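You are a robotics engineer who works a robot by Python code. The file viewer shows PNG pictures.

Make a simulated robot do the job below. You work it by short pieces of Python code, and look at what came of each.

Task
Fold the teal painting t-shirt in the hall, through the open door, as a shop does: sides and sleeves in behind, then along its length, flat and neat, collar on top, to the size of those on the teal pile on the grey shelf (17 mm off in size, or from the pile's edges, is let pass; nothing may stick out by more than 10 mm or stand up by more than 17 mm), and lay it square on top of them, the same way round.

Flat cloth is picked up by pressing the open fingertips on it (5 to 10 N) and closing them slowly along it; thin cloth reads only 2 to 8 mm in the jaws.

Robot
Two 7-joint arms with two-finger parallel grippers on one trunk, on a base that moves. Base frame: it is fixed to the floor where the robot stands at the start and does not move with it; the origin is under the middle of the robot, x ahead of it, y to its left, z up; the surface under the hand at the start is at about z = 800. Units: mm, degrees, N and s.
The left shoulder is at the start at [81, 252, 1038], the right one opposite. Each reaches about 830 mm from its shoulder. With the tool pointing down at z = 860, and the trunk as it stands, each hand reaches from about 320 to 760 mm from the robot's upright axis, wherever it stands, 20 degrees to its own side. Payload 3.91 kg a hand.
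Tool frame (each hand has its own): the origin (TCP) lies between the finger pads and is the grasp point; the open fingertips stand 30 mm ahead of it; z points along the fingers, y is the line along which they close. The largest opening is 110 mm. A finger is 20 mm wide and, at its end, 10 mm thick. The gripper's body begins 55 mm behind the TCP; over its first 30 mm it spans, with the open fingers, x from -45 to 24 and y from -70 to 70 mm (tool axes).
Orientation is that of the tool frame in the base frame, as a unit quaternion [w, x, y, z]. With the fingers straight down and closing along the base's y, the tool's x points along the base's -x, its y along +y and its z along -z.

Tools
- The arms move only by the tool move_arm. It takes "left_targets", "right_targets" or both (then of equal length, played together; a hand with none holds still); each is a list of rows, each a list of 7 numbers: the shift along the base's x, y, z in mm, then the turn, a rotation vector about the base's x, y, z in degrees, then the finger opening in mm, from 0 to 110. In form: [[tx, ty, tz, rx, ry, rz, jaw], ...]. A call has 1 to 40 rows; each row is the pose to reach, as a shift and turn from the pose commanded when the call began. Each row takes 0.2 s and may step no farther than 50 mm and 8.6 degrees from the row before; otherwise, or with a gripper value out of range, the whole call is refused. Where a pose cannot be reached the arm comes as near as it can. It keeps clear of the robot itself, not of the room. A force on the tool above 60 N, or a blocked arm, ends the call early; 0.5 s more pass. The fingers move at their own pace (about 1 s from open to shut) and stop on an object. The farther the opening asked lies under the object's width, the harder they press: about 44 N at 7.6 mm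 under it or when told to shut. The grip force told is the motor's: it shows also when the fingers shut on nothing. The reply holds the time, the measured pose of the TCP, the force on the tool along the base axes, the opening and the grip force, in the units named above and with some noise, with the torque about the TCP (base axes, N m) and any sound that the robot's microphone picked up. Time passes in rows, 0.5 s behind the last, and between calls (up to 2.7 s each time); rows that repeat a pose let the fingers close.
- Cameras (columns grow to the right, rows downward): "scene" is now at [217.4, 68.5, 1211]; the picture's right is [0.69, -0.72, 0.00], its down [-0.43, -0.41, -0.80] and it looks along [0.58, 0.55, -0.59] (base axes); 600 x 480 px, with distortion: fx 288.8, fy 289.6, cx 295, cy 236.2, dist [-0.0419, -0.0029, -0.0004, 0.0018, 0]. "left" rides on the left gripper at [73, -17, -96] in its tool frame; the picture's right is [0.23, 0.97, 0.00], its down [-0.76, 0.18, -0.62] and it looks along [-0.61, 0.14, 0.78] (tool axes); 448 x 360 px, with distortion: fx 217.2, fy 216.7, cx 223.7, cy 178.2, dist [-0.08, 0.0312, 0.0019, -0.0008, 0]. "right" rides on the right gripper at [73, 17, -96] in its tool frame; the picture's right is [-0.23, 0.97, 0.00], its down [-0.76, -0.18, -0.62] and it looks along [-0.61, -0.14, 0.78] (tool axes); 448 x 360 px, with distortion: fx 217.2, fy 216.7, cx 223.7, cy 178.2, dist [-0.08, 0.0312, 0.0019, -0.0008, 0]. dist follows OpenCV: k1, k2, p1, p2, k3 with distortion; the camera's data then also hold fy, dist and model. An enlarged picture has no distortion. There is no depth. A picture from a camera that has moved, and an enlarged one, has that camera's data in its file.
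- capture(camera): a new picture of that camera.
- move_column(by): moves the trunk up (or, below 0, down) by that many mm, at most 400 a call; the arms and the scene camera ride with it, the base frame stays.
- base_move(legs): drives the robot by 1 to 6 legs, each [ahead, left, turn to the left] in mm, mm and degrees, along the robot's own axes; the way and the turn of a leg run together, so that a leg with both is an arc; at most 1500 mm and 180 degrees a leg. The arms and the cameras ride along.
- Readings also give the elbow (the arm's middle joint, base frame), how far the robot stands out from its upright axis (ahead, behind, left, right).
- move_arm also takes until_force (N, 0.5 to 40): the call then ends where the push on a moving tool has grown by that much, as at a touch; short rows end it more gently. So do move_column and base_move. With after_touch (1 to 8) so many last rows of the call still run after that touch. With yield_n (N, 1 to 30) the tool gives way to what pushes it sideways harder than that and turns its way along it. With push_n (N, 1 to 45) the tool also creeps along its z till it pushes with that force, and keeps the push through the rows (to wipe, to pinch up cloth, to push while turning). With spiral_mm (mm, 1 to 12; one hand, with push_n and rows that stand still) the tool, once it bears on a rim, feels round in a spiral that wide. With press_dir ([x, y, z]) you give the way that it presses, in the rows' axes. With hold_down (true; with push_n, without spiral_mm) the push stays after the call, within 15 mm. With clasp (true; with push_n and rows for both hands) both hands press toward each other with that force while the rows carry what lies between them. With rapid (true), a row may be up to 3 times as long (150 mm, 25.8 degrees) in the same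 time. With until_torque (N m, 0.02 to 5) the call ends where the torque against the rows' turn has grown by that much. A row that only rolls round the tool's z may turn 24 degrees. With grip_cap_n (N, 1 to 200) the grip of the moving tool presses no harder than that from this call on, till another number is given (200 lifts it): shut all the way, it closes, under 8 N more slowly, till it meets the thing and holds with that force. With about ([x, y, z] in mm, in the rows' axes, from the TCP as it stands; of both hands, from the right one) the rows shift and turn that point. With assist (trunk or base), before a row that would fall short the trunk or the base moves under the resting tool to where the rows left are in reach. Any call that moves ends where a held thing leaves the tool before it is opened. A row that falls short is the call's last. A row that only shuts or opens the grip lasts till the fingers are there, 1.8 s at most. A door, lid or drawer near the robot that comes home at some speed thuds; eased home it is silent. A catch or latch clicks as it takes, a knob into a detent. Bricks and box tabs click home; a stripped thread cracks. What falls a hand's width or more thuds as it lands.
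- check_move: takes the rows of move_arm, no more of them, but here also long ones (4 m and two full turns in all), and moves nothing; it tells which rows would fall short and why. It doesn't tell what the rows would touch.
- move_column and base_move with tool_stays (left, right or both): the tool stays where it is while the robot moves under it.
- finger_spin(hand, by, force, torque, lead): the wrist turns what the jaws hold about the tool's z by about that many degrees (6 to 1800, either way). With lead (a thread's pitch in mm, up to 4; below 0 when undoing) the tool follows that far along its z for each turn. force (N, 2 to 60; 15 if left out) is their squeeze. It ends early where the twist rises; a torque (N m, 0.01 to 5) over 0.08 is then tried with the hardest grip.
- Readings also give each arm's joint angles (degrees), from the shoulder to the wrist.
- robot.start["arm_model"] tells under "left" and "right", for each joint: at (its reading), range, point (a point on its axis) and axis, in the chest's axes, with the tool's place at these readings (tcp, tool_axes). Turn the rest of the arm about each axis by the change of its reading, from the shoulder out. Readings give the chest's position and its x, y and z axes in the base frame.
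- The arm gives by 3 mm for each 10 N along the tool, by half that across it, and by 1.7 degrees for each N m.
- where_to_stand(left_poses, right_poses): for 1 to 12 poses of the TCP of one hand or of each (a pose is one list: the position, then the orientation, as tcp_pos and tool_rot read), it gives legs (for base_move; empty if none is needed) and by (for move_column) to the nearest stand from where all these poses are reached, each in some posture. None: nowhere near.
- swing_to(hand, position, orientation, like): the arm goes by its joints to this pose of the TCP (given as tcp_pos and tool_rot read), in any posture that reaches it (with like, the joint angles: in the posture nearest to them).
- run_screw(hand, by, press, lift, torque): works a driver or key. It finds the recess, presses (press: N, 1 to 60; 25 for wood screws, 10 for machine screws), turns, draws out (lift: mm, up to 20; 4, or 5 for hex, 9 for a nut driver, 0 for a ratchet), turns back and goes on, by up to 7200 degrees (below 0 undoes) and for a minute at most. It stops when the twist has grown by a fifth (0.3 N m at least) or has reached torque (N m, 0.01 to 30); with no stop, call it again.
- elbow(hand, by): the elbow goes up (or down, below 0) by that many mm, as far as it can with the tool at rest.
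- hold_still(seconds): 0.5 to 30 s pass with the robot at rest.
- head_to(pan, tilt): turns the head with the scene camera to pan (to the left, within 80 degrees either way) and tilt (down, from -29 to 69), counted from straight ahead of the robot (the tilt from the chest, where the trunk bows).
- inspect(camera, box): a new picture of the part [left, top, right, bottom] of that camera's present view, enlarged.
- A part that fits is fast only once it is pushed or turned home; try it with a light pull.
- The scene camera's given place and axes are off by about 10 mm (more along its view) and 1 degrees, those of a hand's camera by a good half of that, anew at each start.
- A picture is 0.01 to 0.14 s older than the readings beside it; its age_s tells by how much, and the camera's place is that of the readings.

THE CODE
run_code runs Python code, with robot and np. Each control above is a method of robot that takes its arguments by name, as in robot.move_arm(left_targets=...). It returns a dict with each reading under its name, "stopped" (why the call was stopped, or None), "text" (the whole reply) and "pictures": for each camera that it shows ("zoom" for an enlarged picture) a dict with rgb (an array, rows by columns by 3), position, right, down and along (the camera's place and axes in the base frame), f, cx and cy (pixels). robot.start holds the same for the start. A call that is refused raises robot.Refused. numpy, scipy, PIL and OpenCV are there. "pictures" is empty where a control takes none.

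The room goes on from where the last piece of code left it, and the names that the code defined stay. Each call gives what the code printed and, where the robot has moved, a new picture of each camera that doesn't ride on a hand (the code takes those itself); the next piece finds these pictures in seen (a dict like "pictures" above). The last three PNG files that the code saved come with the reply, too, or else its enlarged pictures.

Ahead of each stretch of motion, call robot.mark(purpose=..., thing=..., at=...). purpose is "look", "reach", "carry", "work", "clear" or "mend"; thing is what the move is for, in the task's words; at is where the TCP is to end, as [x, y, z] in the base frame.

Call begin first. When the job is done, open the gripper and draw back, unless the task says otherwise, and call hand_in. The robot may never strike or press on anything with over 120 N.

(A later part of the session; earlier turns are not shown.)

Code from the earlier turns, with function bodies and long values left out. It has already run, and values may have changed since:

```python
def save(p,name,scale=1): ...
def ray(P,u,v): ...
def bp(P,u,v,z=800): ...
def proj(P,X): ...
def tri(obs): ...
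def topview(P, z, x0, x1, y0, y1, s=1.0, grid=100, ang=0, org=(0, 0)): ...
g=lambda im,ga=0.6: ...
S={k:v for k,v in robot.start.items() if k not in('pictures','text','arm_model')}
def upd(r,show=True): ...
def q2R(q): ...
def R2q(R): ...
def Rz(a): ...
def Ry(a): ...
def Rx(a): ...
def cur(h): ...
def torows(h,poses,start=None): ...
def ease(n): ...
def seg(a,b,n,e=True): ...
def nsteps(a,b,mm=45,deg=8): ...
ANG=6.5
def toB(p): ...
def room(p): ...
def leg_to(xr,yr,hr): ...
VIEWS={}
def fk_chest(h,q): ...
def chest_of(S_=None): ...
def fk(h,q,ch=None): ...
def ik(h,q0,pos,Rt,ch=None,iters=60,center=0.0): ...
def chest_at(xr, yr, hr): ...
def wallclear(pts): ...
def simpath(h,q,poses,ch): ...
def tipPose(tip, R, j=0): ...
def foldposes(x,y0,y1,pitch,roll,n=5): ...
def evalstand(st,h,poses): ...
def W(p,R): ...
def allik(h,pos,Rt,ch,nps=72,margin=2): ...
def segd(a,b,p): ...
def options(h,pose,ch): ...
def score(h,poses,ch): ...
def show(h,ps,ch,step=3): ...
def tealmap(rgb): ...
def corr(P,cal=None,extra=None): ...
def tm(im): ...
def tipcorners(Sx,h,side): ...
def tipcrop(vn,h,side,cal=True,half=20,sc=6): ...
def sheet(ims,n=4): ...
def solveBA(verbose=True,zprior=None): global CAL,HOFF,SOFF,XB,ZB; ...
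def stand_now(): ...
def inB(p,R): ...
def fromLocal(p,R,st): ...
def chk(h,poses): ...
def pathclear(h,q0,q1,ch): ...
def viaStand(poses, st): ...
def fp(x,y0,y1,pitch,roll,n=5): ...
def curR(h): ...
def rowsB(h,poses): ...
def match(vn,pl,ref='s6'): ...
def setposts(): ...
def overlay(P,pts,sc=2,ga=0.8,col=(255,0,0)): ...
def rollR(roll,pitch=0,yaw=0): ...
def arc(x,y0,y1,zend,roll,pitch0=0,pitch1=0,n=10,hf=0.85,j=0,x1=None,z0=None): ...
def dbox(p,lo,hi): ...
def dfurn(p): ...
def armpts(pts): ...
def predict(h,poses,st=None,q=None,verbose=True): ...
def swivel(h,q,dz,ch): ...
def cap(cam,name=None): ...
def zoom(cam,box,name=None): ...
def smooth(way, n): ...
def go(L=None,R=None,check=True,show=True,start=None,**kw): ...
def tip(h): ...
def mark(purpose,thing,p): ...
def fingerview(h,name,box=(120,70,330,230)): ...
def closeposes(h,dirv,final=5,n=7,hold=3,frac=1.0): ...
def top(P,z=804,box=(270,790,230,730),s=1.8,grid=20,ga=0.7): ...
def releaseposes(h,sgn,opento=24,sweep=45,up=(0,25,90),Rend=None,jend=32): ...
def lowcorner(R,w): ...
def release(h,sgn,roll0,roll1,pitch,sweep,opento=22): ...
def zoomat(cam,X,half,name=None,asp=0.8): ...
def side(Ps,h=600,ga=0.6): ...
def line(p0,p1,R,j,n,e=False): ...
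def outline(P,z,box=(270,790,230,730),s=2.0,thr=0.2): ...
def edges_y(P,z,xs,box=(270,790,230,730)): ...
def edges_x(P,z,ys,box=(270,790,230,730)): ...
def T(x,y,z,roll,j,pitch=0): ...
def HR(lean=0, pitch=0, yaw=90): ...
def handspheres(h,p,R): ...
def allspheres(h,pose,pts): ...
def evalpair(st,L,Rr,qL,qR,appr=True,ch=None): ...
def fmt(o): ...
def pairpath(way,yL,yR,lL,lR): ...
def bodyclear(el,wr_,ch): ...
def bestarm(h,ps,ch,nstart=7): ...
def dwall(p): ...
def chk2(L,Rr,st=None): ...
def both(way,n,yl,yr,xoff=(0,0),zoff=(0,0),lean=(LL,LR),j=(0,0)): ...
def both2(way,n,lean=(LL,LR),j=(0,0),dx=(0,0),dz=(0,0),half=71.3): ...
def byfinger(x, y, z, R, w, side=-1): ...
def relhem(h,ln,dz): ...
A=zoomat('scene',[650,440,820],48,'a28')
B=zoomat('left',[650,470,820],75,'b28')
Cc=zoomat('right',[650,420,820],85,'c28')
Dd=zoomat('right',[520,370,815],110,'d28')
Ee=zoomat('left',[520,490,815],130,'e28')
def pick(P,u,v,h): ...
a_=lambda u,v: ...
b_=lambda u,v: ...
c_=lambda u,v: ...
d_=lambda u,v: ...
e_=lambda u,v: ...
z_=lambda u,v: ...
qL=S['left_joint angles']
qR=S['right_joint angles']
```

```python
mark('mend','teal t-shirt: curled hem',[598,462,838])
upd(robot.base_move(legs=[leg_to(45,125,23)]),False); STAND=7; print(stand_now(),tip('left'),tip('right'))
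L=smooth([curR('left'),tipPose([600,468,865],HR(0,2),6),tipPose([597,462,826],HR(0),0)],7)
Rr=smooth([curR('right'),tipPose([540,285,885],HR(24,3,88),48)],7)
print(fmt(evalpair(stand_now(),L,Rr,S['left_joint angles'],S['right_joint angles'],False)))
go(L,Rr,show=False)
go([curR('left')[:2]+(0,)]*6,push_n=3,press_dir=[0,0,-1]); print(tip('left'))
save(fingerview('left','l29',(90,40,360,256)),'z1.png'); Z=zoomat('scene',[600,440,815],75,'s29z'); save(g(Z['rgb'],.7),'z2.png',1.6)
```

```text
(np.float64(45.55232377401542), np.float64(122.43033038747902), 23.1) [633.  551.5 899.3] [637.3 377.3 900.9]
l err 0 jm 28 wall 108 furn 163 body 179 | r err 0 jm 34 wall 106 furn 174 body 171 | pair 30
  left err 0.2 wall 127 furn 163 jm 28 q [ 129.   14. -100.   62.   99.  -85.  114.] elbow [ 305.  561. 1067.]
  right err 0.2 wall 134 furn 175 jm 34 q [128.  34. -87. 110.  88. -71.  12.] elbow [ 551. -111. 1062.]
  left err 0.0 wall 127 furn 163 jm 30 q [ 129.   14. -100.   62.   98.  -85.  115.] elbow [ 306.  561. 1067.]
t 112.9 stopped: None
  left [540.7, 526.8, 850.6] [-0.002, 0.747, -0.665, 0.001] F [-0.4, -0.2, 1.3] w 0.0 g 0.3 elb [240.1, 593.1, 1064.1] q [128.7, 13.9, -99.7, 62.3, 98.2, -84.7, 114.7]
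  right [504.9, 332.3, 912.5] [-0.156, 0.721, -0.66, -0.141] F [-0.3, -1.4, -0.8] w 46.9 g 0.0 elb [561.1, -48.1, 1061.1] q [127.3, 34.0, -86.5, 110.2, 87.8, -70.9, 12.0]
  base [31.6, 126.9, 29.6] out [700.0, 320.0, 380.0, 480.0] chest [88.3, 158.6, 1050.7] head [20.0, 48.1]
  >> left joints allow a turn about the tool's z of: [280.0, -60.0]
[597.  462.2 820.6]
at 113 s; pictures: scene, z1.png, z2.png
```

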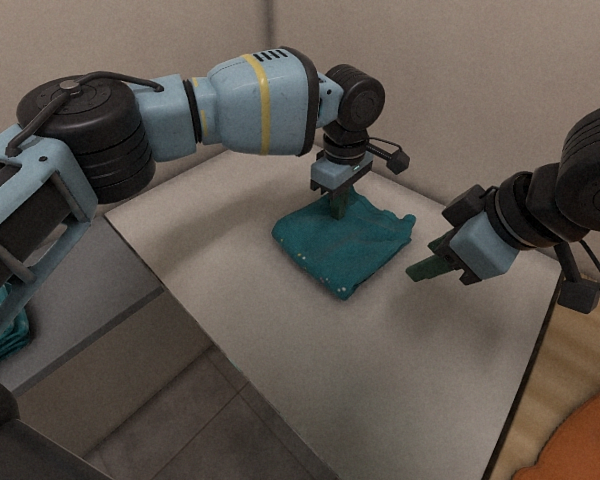

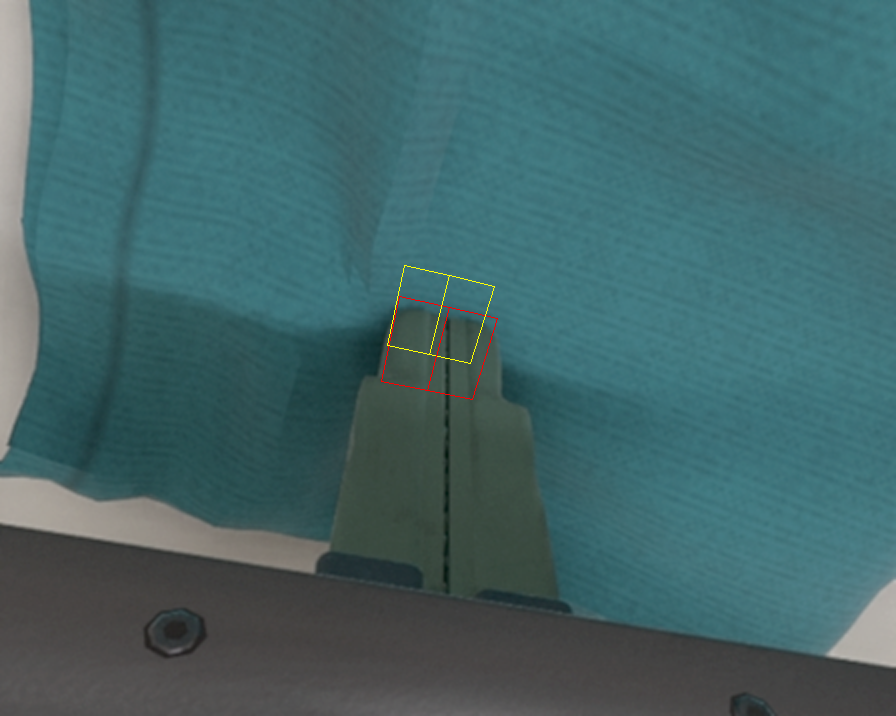

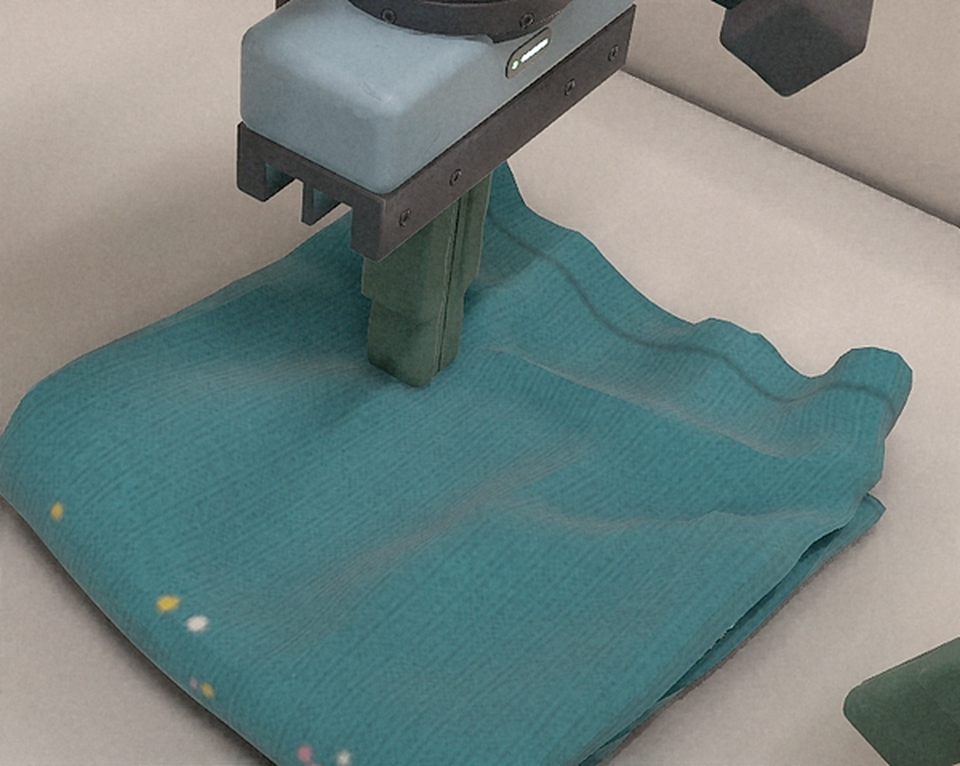

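```python
L=smooth([curR('left'),tipPose([590,466,850],HR(0),10),tipPose([520,505,885],HR(4,0,88),44)],6)
Rr=smooth([curR('right'),tipPose([500,335,885],HR(24,1,87),48)],6)
print(fmt(evalpair(stand_now(),L,Rr,S['left_joint angles'],S['right_joint angles'],False)))
mark('reach','teal t-shirt: the fold',L[-1][0])
go(L,Rr)
PL=cap('left','l30'); PR=cap('right','r30'); PS=cap('scene','s30')
save(np.hstack([g(PL['rgb'],.7),g(PR['rgb'],.7)]),'z1.png',2); Z=zoomat('scene',[565,435,815],95,'s30z'); save(g(Z['rgb'],.7),'z2.png',1.8)
save(np.hstack([top(P,812,(420,740,300,580),2) for P in(Z,PL,PR)]),'z3.png')
```

```text
l err 0 jm 24 wall 117 furn 170 body 181 | r err 0 jm 34 wall 163 furn 173 body 160 | pair 50
  left err 0.3 wall 130 furn 171 jm 25 q [137.  29. -99.  85.  99. -90. 120.] elbow [ 244.  627. 1107.]
  right err 0.2 wall 161 furn 174 jm 34 q [128.  25. -87. 107.  87. -71.  20.] elbow [ 552.  -57. 1064.]
t 114.6 stopped: None
  left [460.5, 558.5, 915.0] [-0.022, 0.734, -0.678, -0.028] F [0.1, -0.3, -0.1] w 44.1 g 0.1 elb [172.1, 650.0, 1106.0] q [136.8, 28.7, -99.1, 84.7, 98.5, -90.8, 119.8]
  right [459.4, 377.7, 911.9] [-0.141, 0.713, -0.67, -0.152] F [-0.4, -1.4, -0.4] w 46.9 g 0.1 elb [554.9, 7.0, 1061.1] q [126.9, 24.4, -86.1, 107.3, 86.7, -71.6, 20.1]
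  base [31.6, 126.9, 29.6] out [650.0, 320.0, 460.0, 420.0] chest [88.3, 158.7, 1051.5] head [20.0, 48.1]
  >> left joints allow a turn about the tool's z of: [290.0, -50.0]
  >> right joints allow a turn about the tool's z of: [150.0, -190.0]
at 115 s; pictures: scene, z1.png, z2.png, z3.png
```

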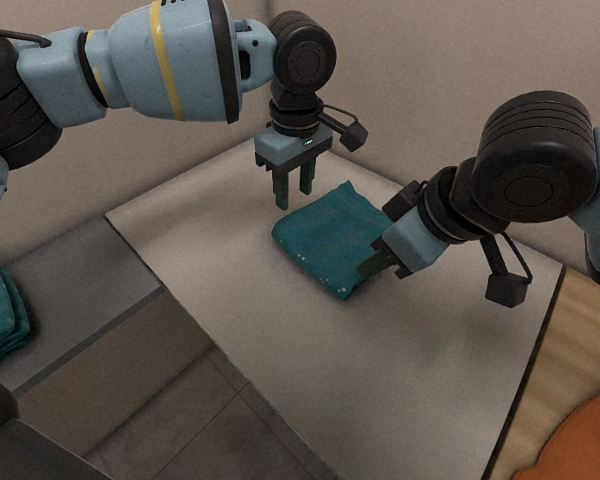

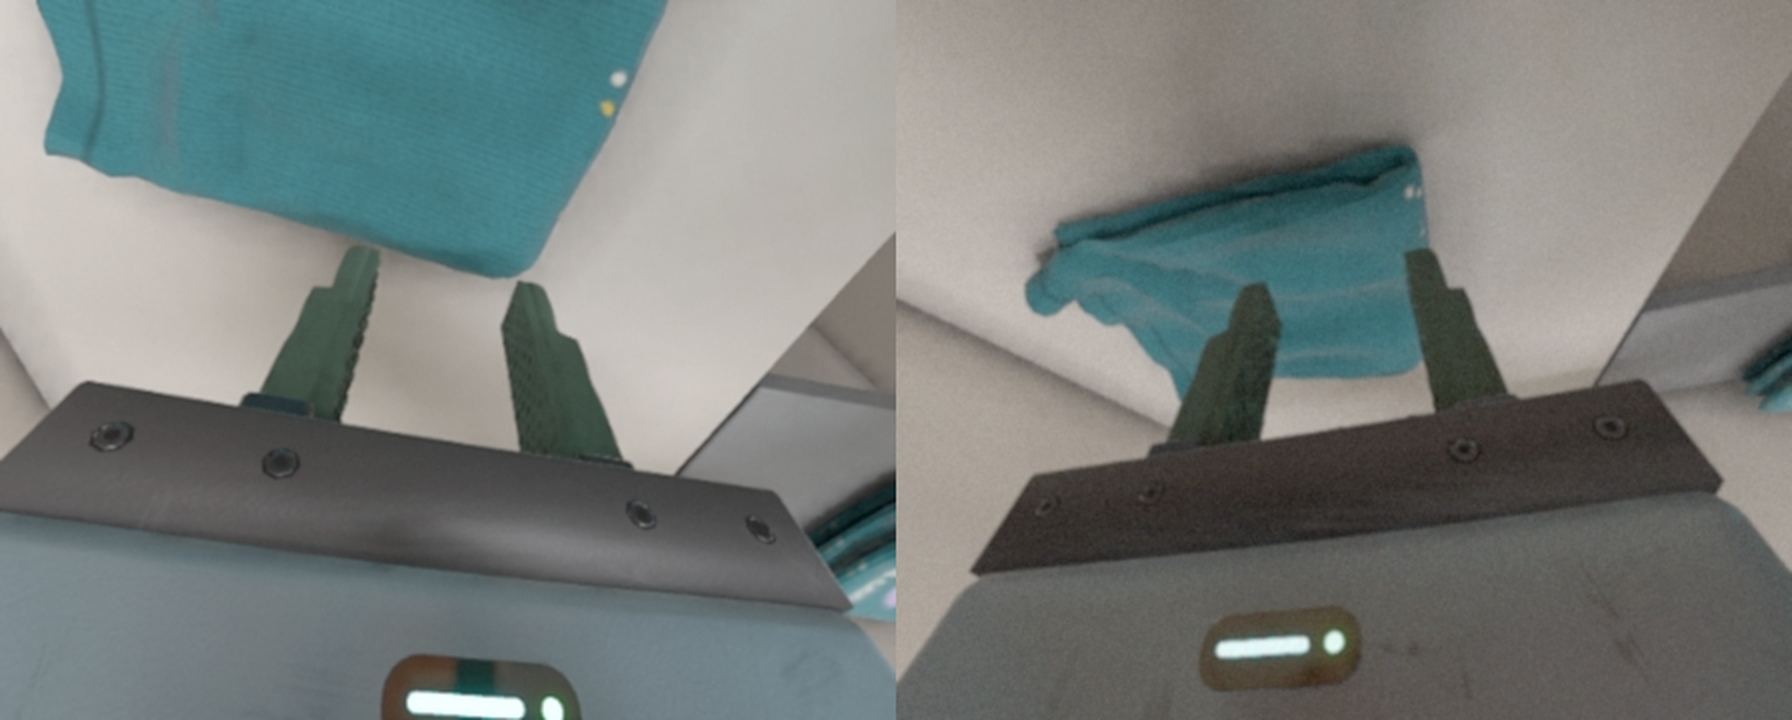

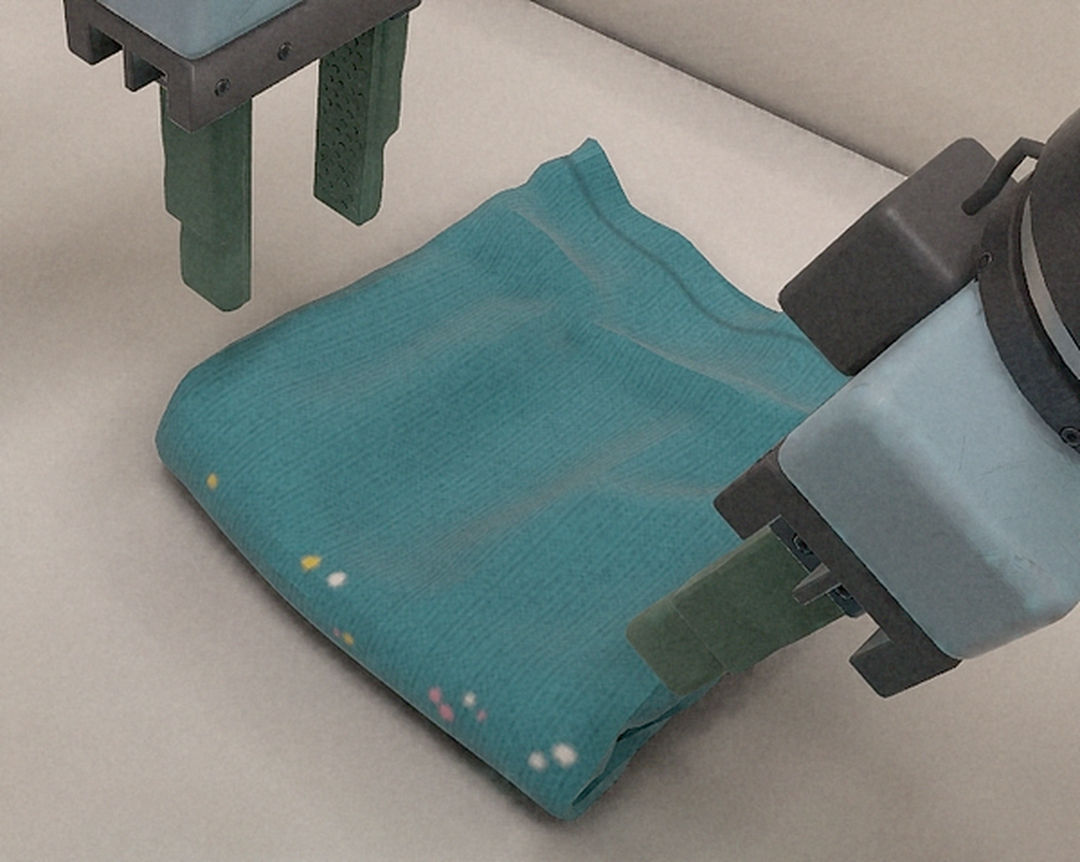

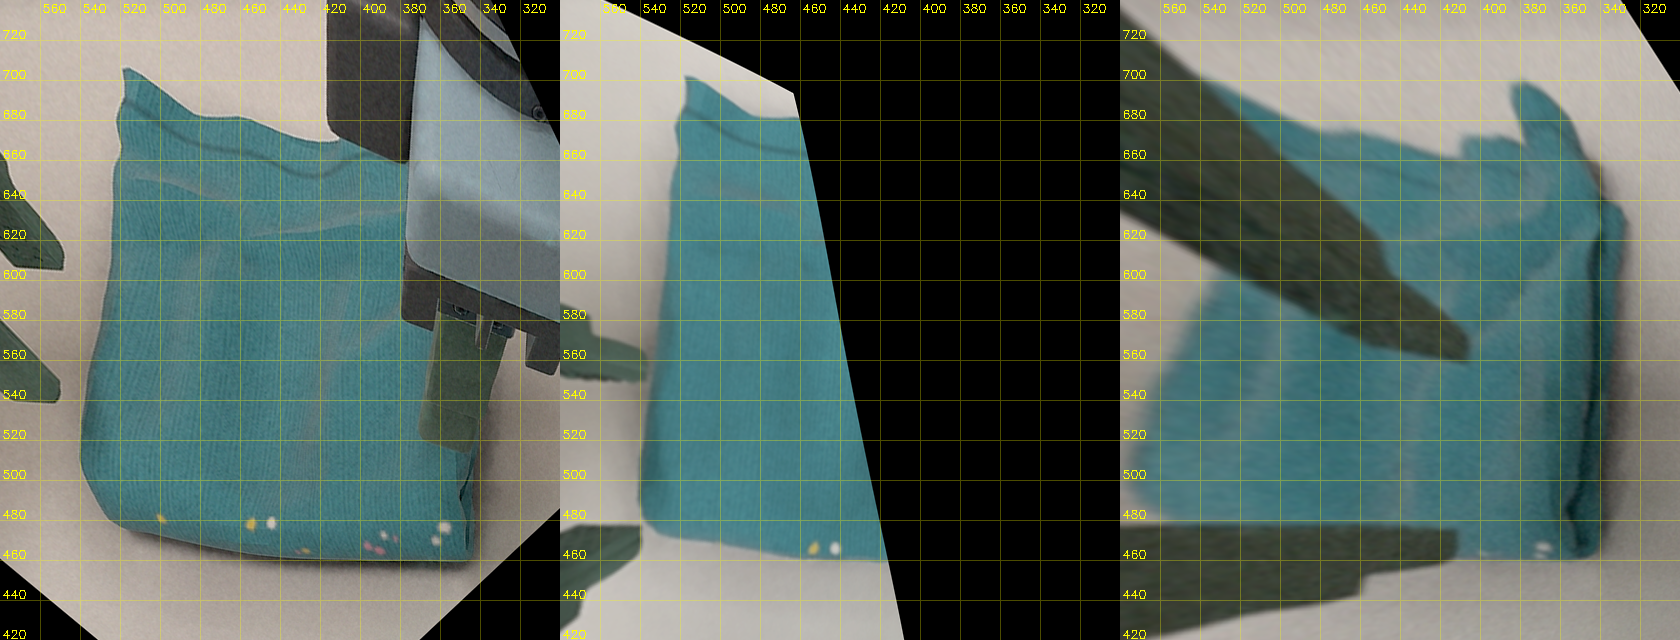

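```python
RLn,RRn=HR(6,5,85),HR(26,3,86)
Lg=tipPose([485.5,499,842],RLn,37); Rg=tipPose([477.5,369,842],RRn,41)
L=smooth([curR('left'),Lg],4); Rr=smooth([curR('right'),Rg],4)
print(fmt(evalpair(stand_now(),L,Rr,S['left_joint angles'],S['right_joint angles'],False)))
mark('reach','teal t-shirt: the fold',Lg[0])
go(L,Rr)
ZT=813
save(np.hstack([fingerview('left','l31',(100,40,350,240)),fingerview('right','r31',(100,40,350,240))]),'z1.png')
save(np.hstack([topview(corr(VIEWS['l31']),815,440,530,440,540,6,10,ANG),topview(corr(VIEWS['r31']),813,440,530,330,430,6,10,ANG)]),'z2.png')
```

```text
l err 0 jm 26 wall 105 furn 171 body 200 | r err 0 jm 37 wall 164 furn 146 body 153 | pair 10
  left err 0.0 wall 103 furn 171 jm 26 q [ 135.   36. -102.  101.   90.  -84.  127.] elbow [ 216.  654. 1091.]
  right err 0.2 wall 162 furn 146 jm 36 q [123.  19. -90. 107.  77. -67.  27.] elbow [ 550.  -25. 1039.]
t 115.9 stopped: None
  left [423.7, 547.4, 871.4] [-0.063, 0.715, -0.697, -0.012] F [0.1, -0.2, -0.1] w 38.1 g 0.0 elb [140.1, 674.0, 1088.0] q [134.3, 35.8, -100.9, 100.8, 90.3, -84.1, 126.4]
  right [433.3, 407.2, 868.6] [-0.161, 0.709, -0.668, -0.157] F [-0.7, -1.6, -0.7] w 40.9 g 0.1 elb [548.8, 38.0, 1040.0] q [123.5, 19.1, -90.2, 106.9, 77.6, -66.7, 26.5]
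  base [31.6, 126.9, 29.6] out [600.0, 320.0, 500.0, 390.0] chest [88.3, 158.7, 1051.3] head [20.0, 48.1]
  >> left joints allow a turn about the tool's z of: [290.0, -40.0]
  >> right joints allow a turn about the tool's z of: [150.0, -200.0]
at 116 s; pictures: scene, z1.png, z2.png
```

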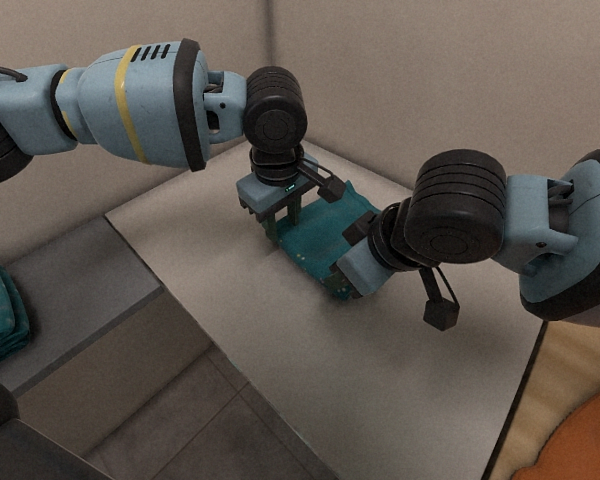

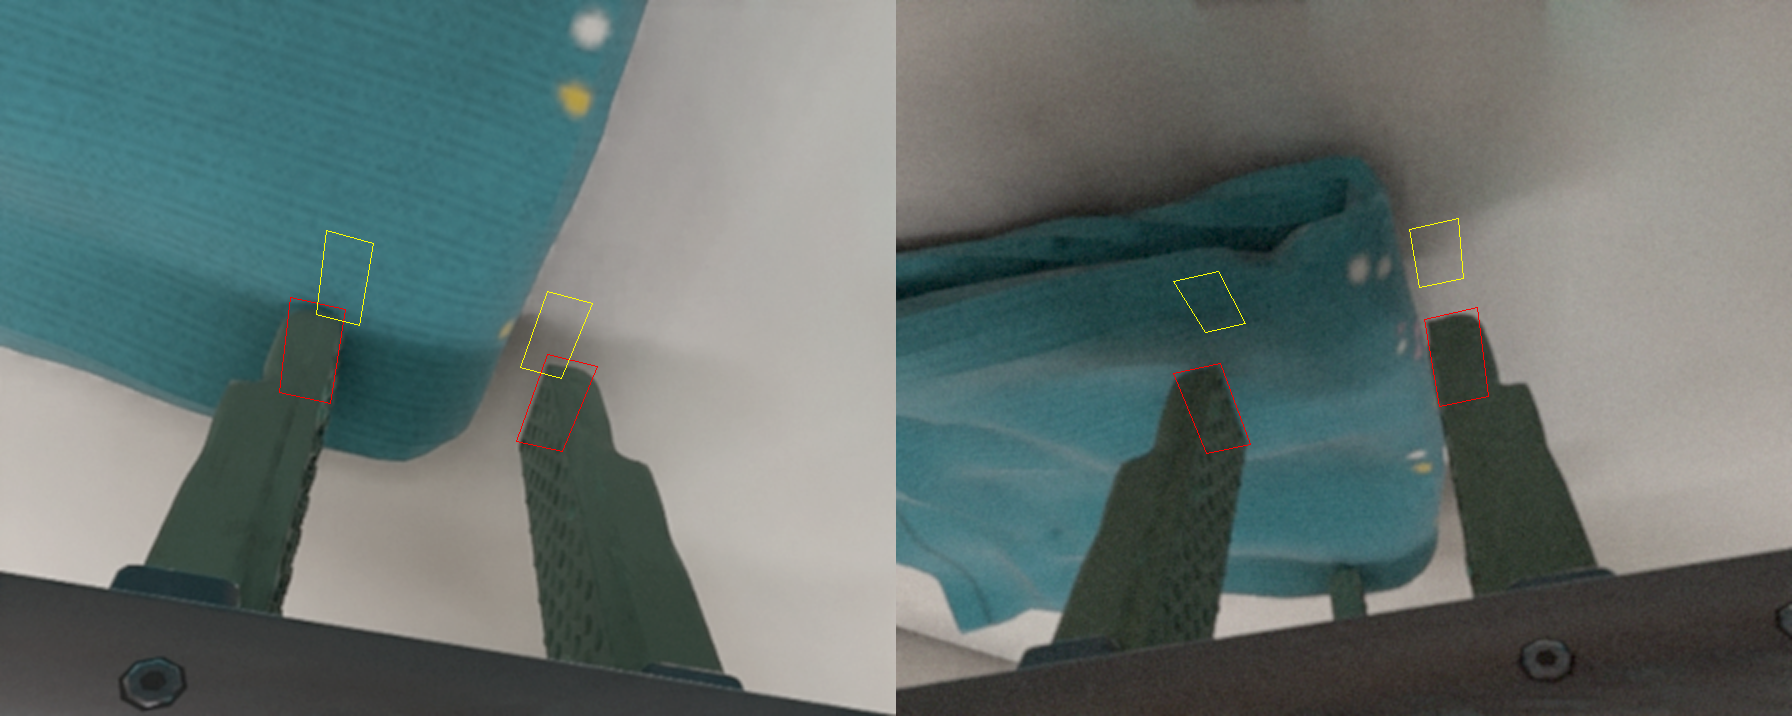

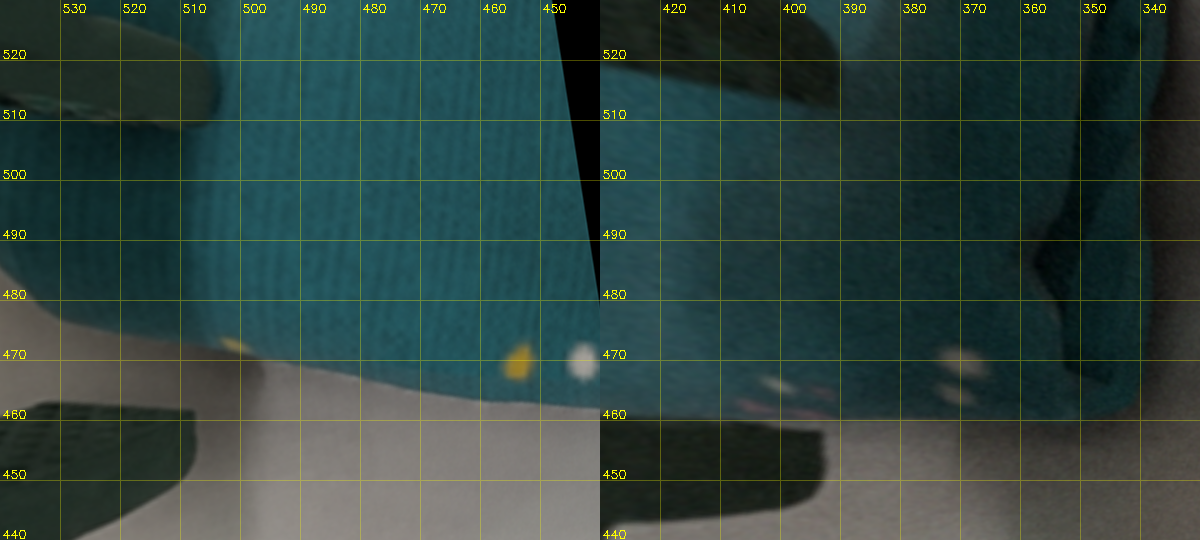

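```python
pl,Rl,wl=curR('left'); pr,Rr_,wr=curR('right')
dzs=[-7,-13,-17,-18,-18,-18,-18,-18,-18]
mark('reach','teal t-shirt: the fold',pl+[0,0,-26])
go([(pl+[0.5,0,d],Rl,wl) for d in dzs],[(pr+[0.5,0,d],Rr_,wr) for d in dzs],push_n=4.5,press_dir=[0,0,-1],grip_cap_n=18)
print(tip('left'),tip('right'))
save(np.hstack([fingerview('left','l32',(100,40,350,240)),fingerview('right','r32',(100,40,350,240))]),'z1.png')
Z=zoomat('scene',[480,470,815],55); save(g(Z['rgb'],.6),'z2.png',1.5)
```

```text
left err 0.1 wall 103 furn 164 jm 32 q [ 133.   36. -102.  101.   89.  -82.  127.] elbow [ 218.  654. 1080.]
  right err 0.1 wall 164 furn 133 jm 37 q [122.  19. -91. 107.  76. -65.  27.] elbow [ 550.  -25. 1030.]
t 118.3 stopped: None
  left [423.6, 547.2, 842.9] [-0.067, 0.714, -0.696, -0.012] F [-0.6, -0.1, 1.8] w 38.1 g 0.1 elb [143.0, 675.0, 1072.9] q [131.4, 35.8, -102.0, 101.2, 87.0, -81.7, 127.4]
  right [432.7, 407.1, 837.3] [-0.163, 0.709, -0.668, -0.157] F [-0.8, -1.8, 3.2] w 40.9 g 0.1 elb [549.0, 36.9, 1020.8] q [120.3, 19.1, -92.1, 106.8, 73.5, -64.7, 27.0]
  base [31.6, 126.9, 29.6] out [600.0, 320.0, 500.0, 390.0] chest [88.1, 158.5, 1051.4] head [20.0, 48.1]
  >> left joints allow a turn about the tool's z of: [300.0, -40.0]
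  >> right joints allow a turn about the tool's z of: [180.0, -200.0]
[485.5 498.8 813.2] [477.4 368.7 810.4]
at 119 s; pictures: scene, z1.png, z2.png
```

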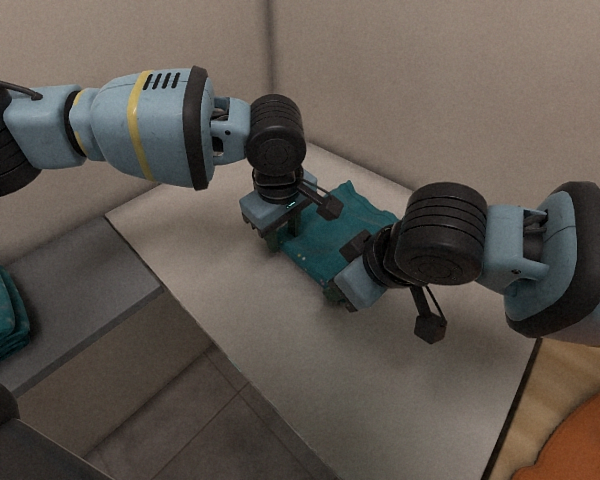

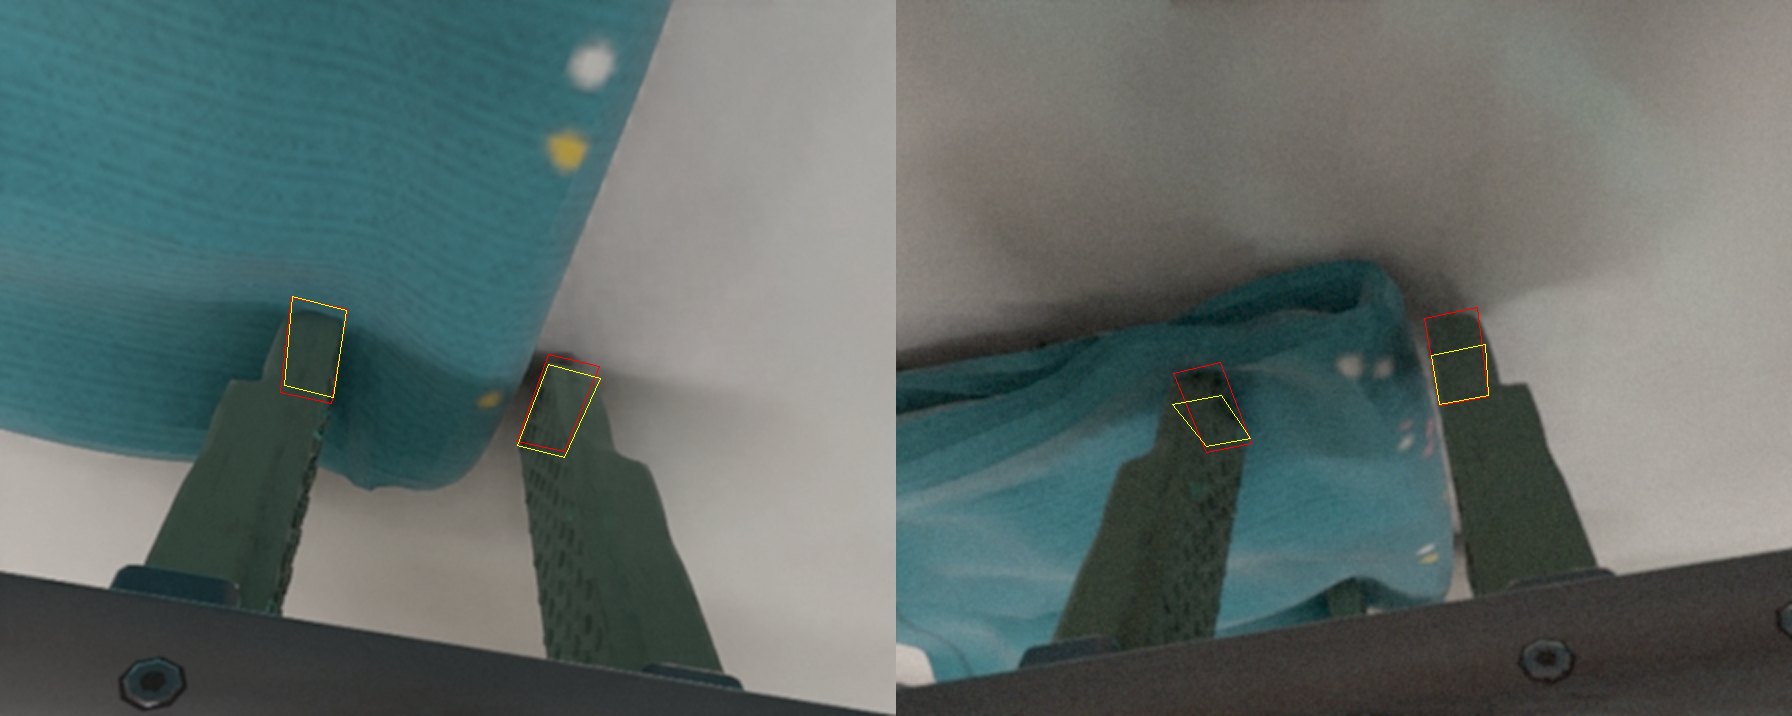

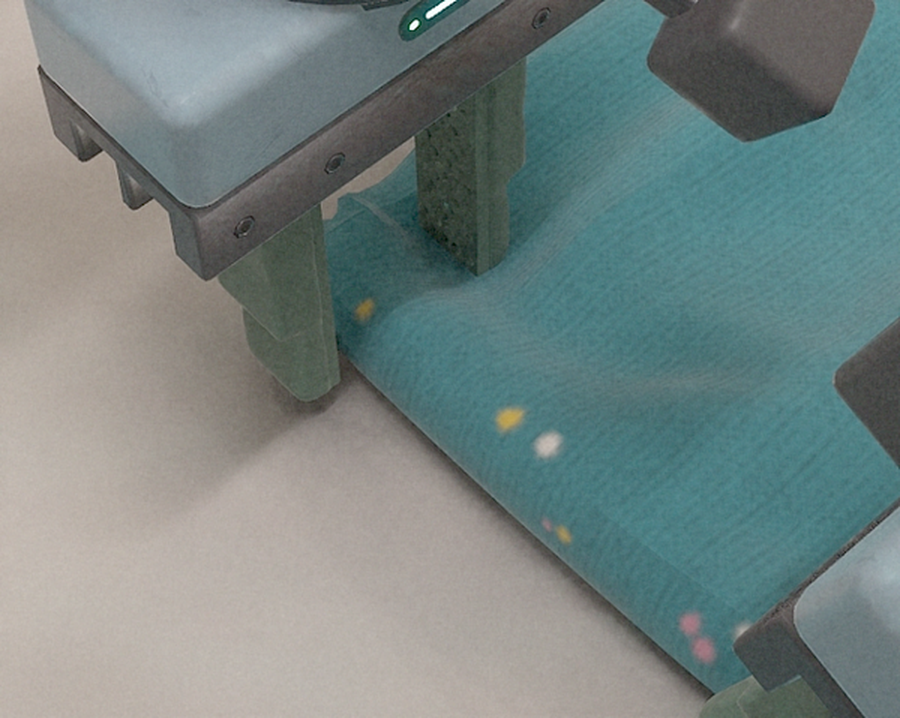

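```python
def innerpt(h,side=1):
    p,R,w=curR(h); ax=R.apply([0,1,0]); ax=ax*np.sign(ax[0]); return tip(h)+side*ax*w/2
def closefold(h,lean,p0,p1,yaw,final=8):
    q=innerpt(h); w=curR(h)[2]; out=[]
    for i,f in enumerate((0.93,0.82,0.7,0.58,0.46,0.34,0.22,0.1,0,0)):
        j=w*f; pt=p0+(p1-p0)*min(1,(i+1)/2); ps=byfinger(*q,HR(lean,pt,yaw),max(j,final),side=1); out.append((ps[0],ps[1],j))
    return out
L=closefold('left',6,5,-2,85); Rr=closefold('right',26,3,-3,86)
mark('reach','teal t-shirt: grip the fold',L[-1][0])
go(L,Rr)
print(tip('left'),tip('right'))
save(np.hstack([fingerview('left','l33',(100,40,350,240)),fingerview('right','r33',(100,40,350,240))]),'z1.png')
Z=zoomat('scene',[490,470,815],55); save(g(Z['rgb'],.6),'z2.png',1.5)
```

```text
left err 0.0 wall 110 furn 156 jm 28 q [ 131.   30. -102.   90.   93.  -87.  122.] elbow [ 246.  632. 1074.]
  right err 0.0 wall 164 furn 118 jm 39 q [119.  21. -90. 102.  82. -64.  20.] elbow [ 550.  -34. 1014.]
t 121.8 stopped: None
  left [442.5, 546.8, 846.1] [-0.017, 0.715, -0.697, -0.052] F [0.1, 0.0, 4.7] w 6.3 g 20.6 elb [174.1, 655.1, 1072.0] q [130.7, 29.4, -101.2, 90.1, 92.9, -87.7, 121.8]
  right [451.4, 408.8, 838.5] [-0.125, 0.698, -0.678, -0.192] F [-1.9, -1.3, 4.0] w 7.0 g 17.2 elb [549.9, 27.9, 1011.9] q [118.4, 20.7, -89.3, 101.6, 81.2, -63.6, 19.8]
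  base [31.6, 126.9, 29.6] out [630.0, 320.0, 460.0, 400.0] chest [87.8, 158.4, 1051.4] head [20.0, 48.1]
  >> left joints allow a turn about the tool's z of: [290.0, -50.0]
  >> right joints allow a turn about the tool's z of: [180.0, -190.0]
[500.4 496.2 816.3] [493.3 368.4 811.7]
at 122 s; pictures: scene, z1.png, z2.png
```

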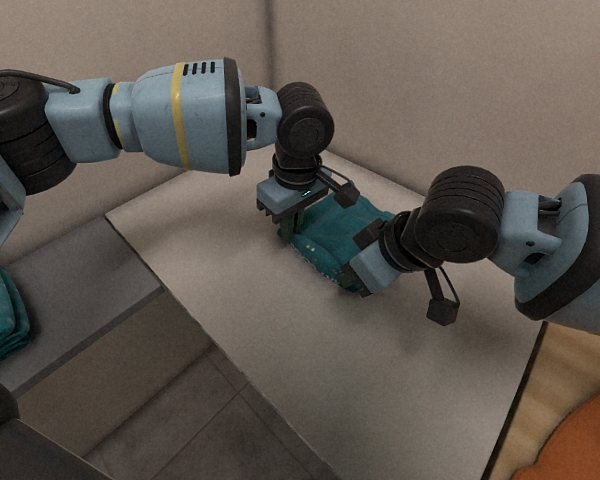

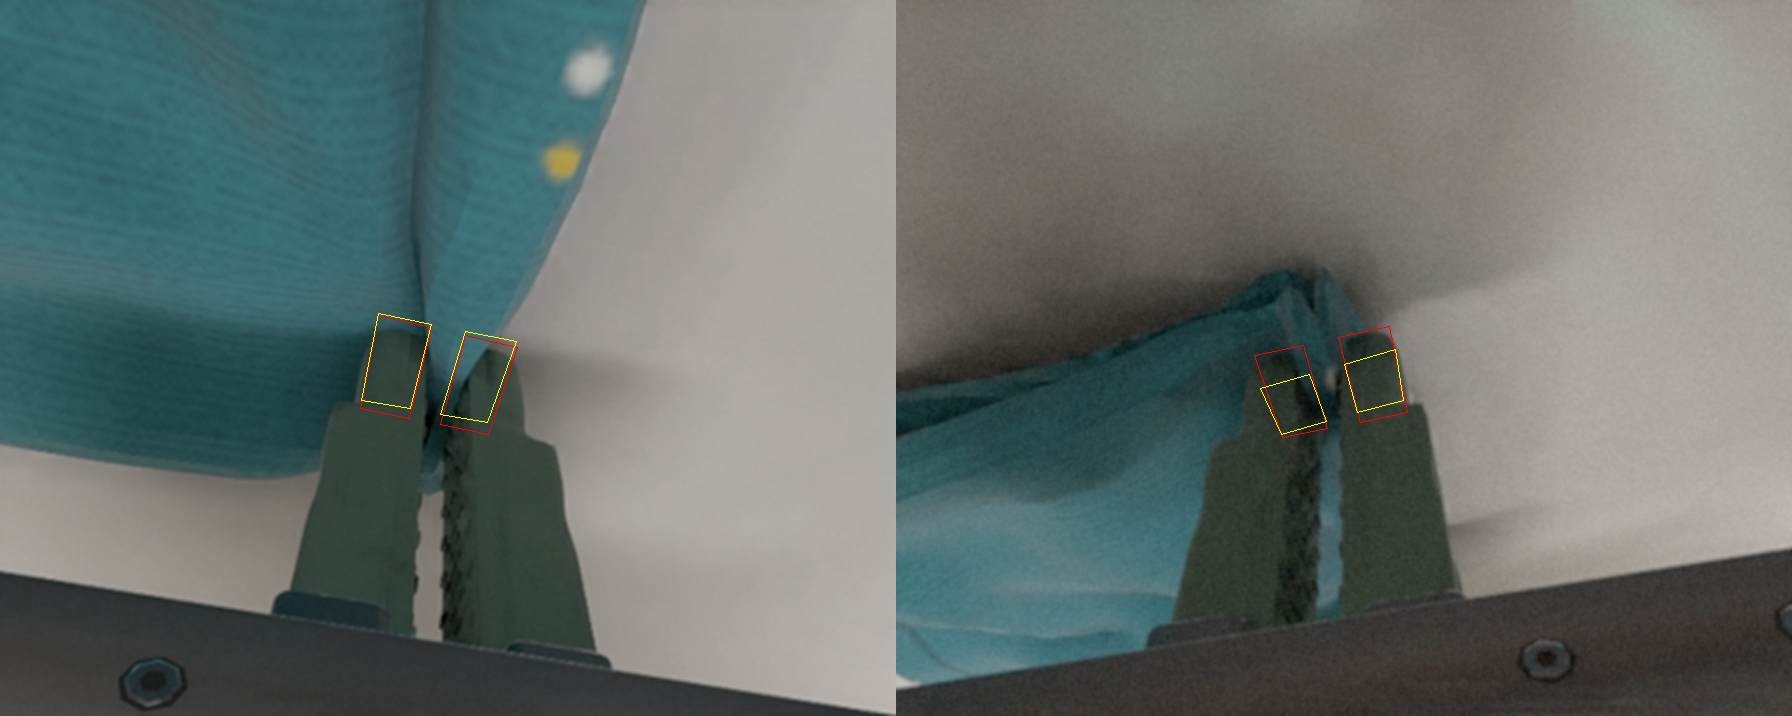

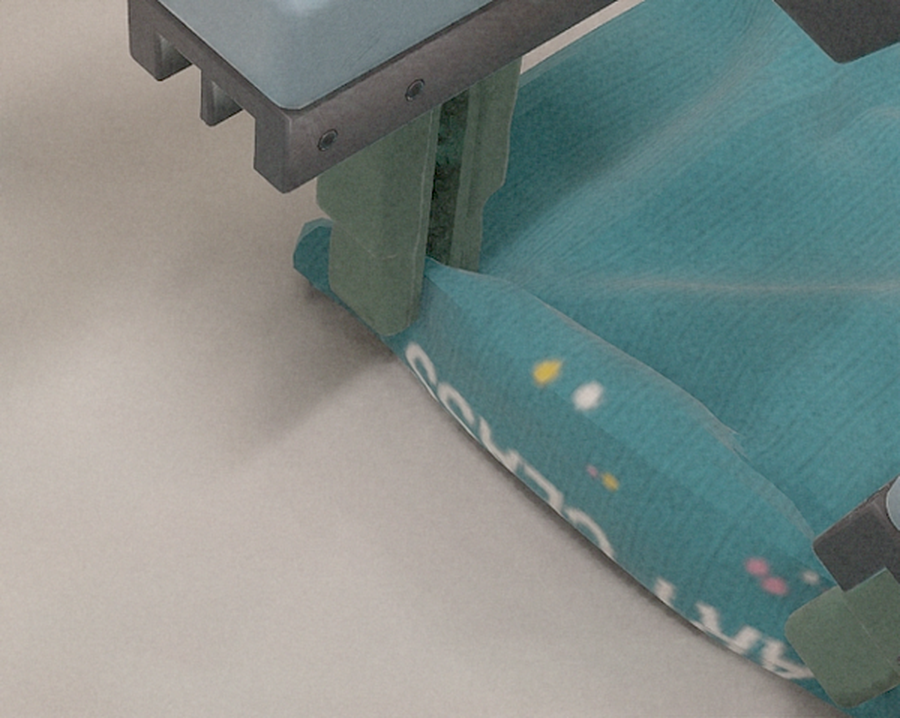

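```python
def pairway(way,n,lean,yaw=90,half=64.7,dz=(2,-2),j=0):
    out=[]
    for h,sg,ln,ddz in zip(('left','right'),(1,-1),lean,dz):
        c=curR(h); w=[(c[0],c[1],j)]
        for k in way:
            x,y,z,pt=k[:4]; l_=k[4][0 if sg>0 else 1] if len(k)>4 and k[4] else ln; a=np.radians(k[5] if len(k)>5 else 0)
            w.append(tipPose([x-sg*half*np.sin(a),y+sg*half*np.cos(a),z+ddz],Rz(np.degrees(a))*HR(l_,pt),j))
        out.append(smooth(w,n))
    return out
L,Rr=pairway([(500,432,860,0,(6,26),-3),(505,434,950,0,(8,28),-1.5),(490,440,1050,-4,(10,31),0)],14,(10,31))
print(fmt(evalpair(stand_now(),L,Rr,S['left_joint angles'],S['right_joint angles'],False)))
mark('carry','teal t-shirt',L[-1][0])
go(L,Rr)
print(tip('left'),tip('right'))
PL=cap('left','l34'); PR=cap('right','r34'); PS=cap('scene','s34')
save(np.hstack([g(PL['rgb'],.7),g(PR['rgb'],.7)]),'z1.png',2); Z=zoomat('scene',[490,440,940],140,'s34z',asp=0.9); save(g(Z['rgb'],.65),'z2.png',1.8)
```

```text
l err 0 jm 3 wall 124 furn 166 body 207 | r err 0 jm 33 wall 165 furn 125 body 144 | pair 11
  left err 0.2 wall 123 furn 166 jm 3 q [ 151.   24.  -94.   76.  106. -112.  119.] elbow [ 237.  596. 1186.]
  right err 0.3 wall 164 furn 126 jm 33 q [137.  18. -73.  93. 102. -79.  14.] elbow [ 538.  -24. 1126.]
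t 125.0 stopped: None
  left [432.0, 552.5, 1079.1] [-0.034, 0.74, -0.666, -0.088] F [0.3, -0.9, -0.1] w 5.9 g 18.4 elb [168.1, 620.9, 1181.9] q [151.1, 24.5, -93.0, 77.0, 105.6, -112.0, 118.9]
  right [448.9, 412.8, 1071.0] [-0.153, 0.713, -0.648, -0.217] F [-0.8, -1.0, -1.5] w 7.0 g 16.1 elb [537.9, 37.0, 1124.0] q [137.5, 18.0, -73.5, 93.3, 101.6, -78.8, 13.6]
  base [31.6, 126.9, 29.6] out [620.0, 320.0, 430.0, 400.0] chest [88.6, 159.0, 1049.4] head [20.0, 48.1]
  >> left joints allow a turn about the tool's z of: [290.0, -50.0]
  >> right joints allow a turn about the tool's z of: [170.0, -180.0]
[ 489.8  505.3 1049.6] [ 491.1  374.6 1045.2]
at 126 s; pictures: scene, z1.png, z2.png
```

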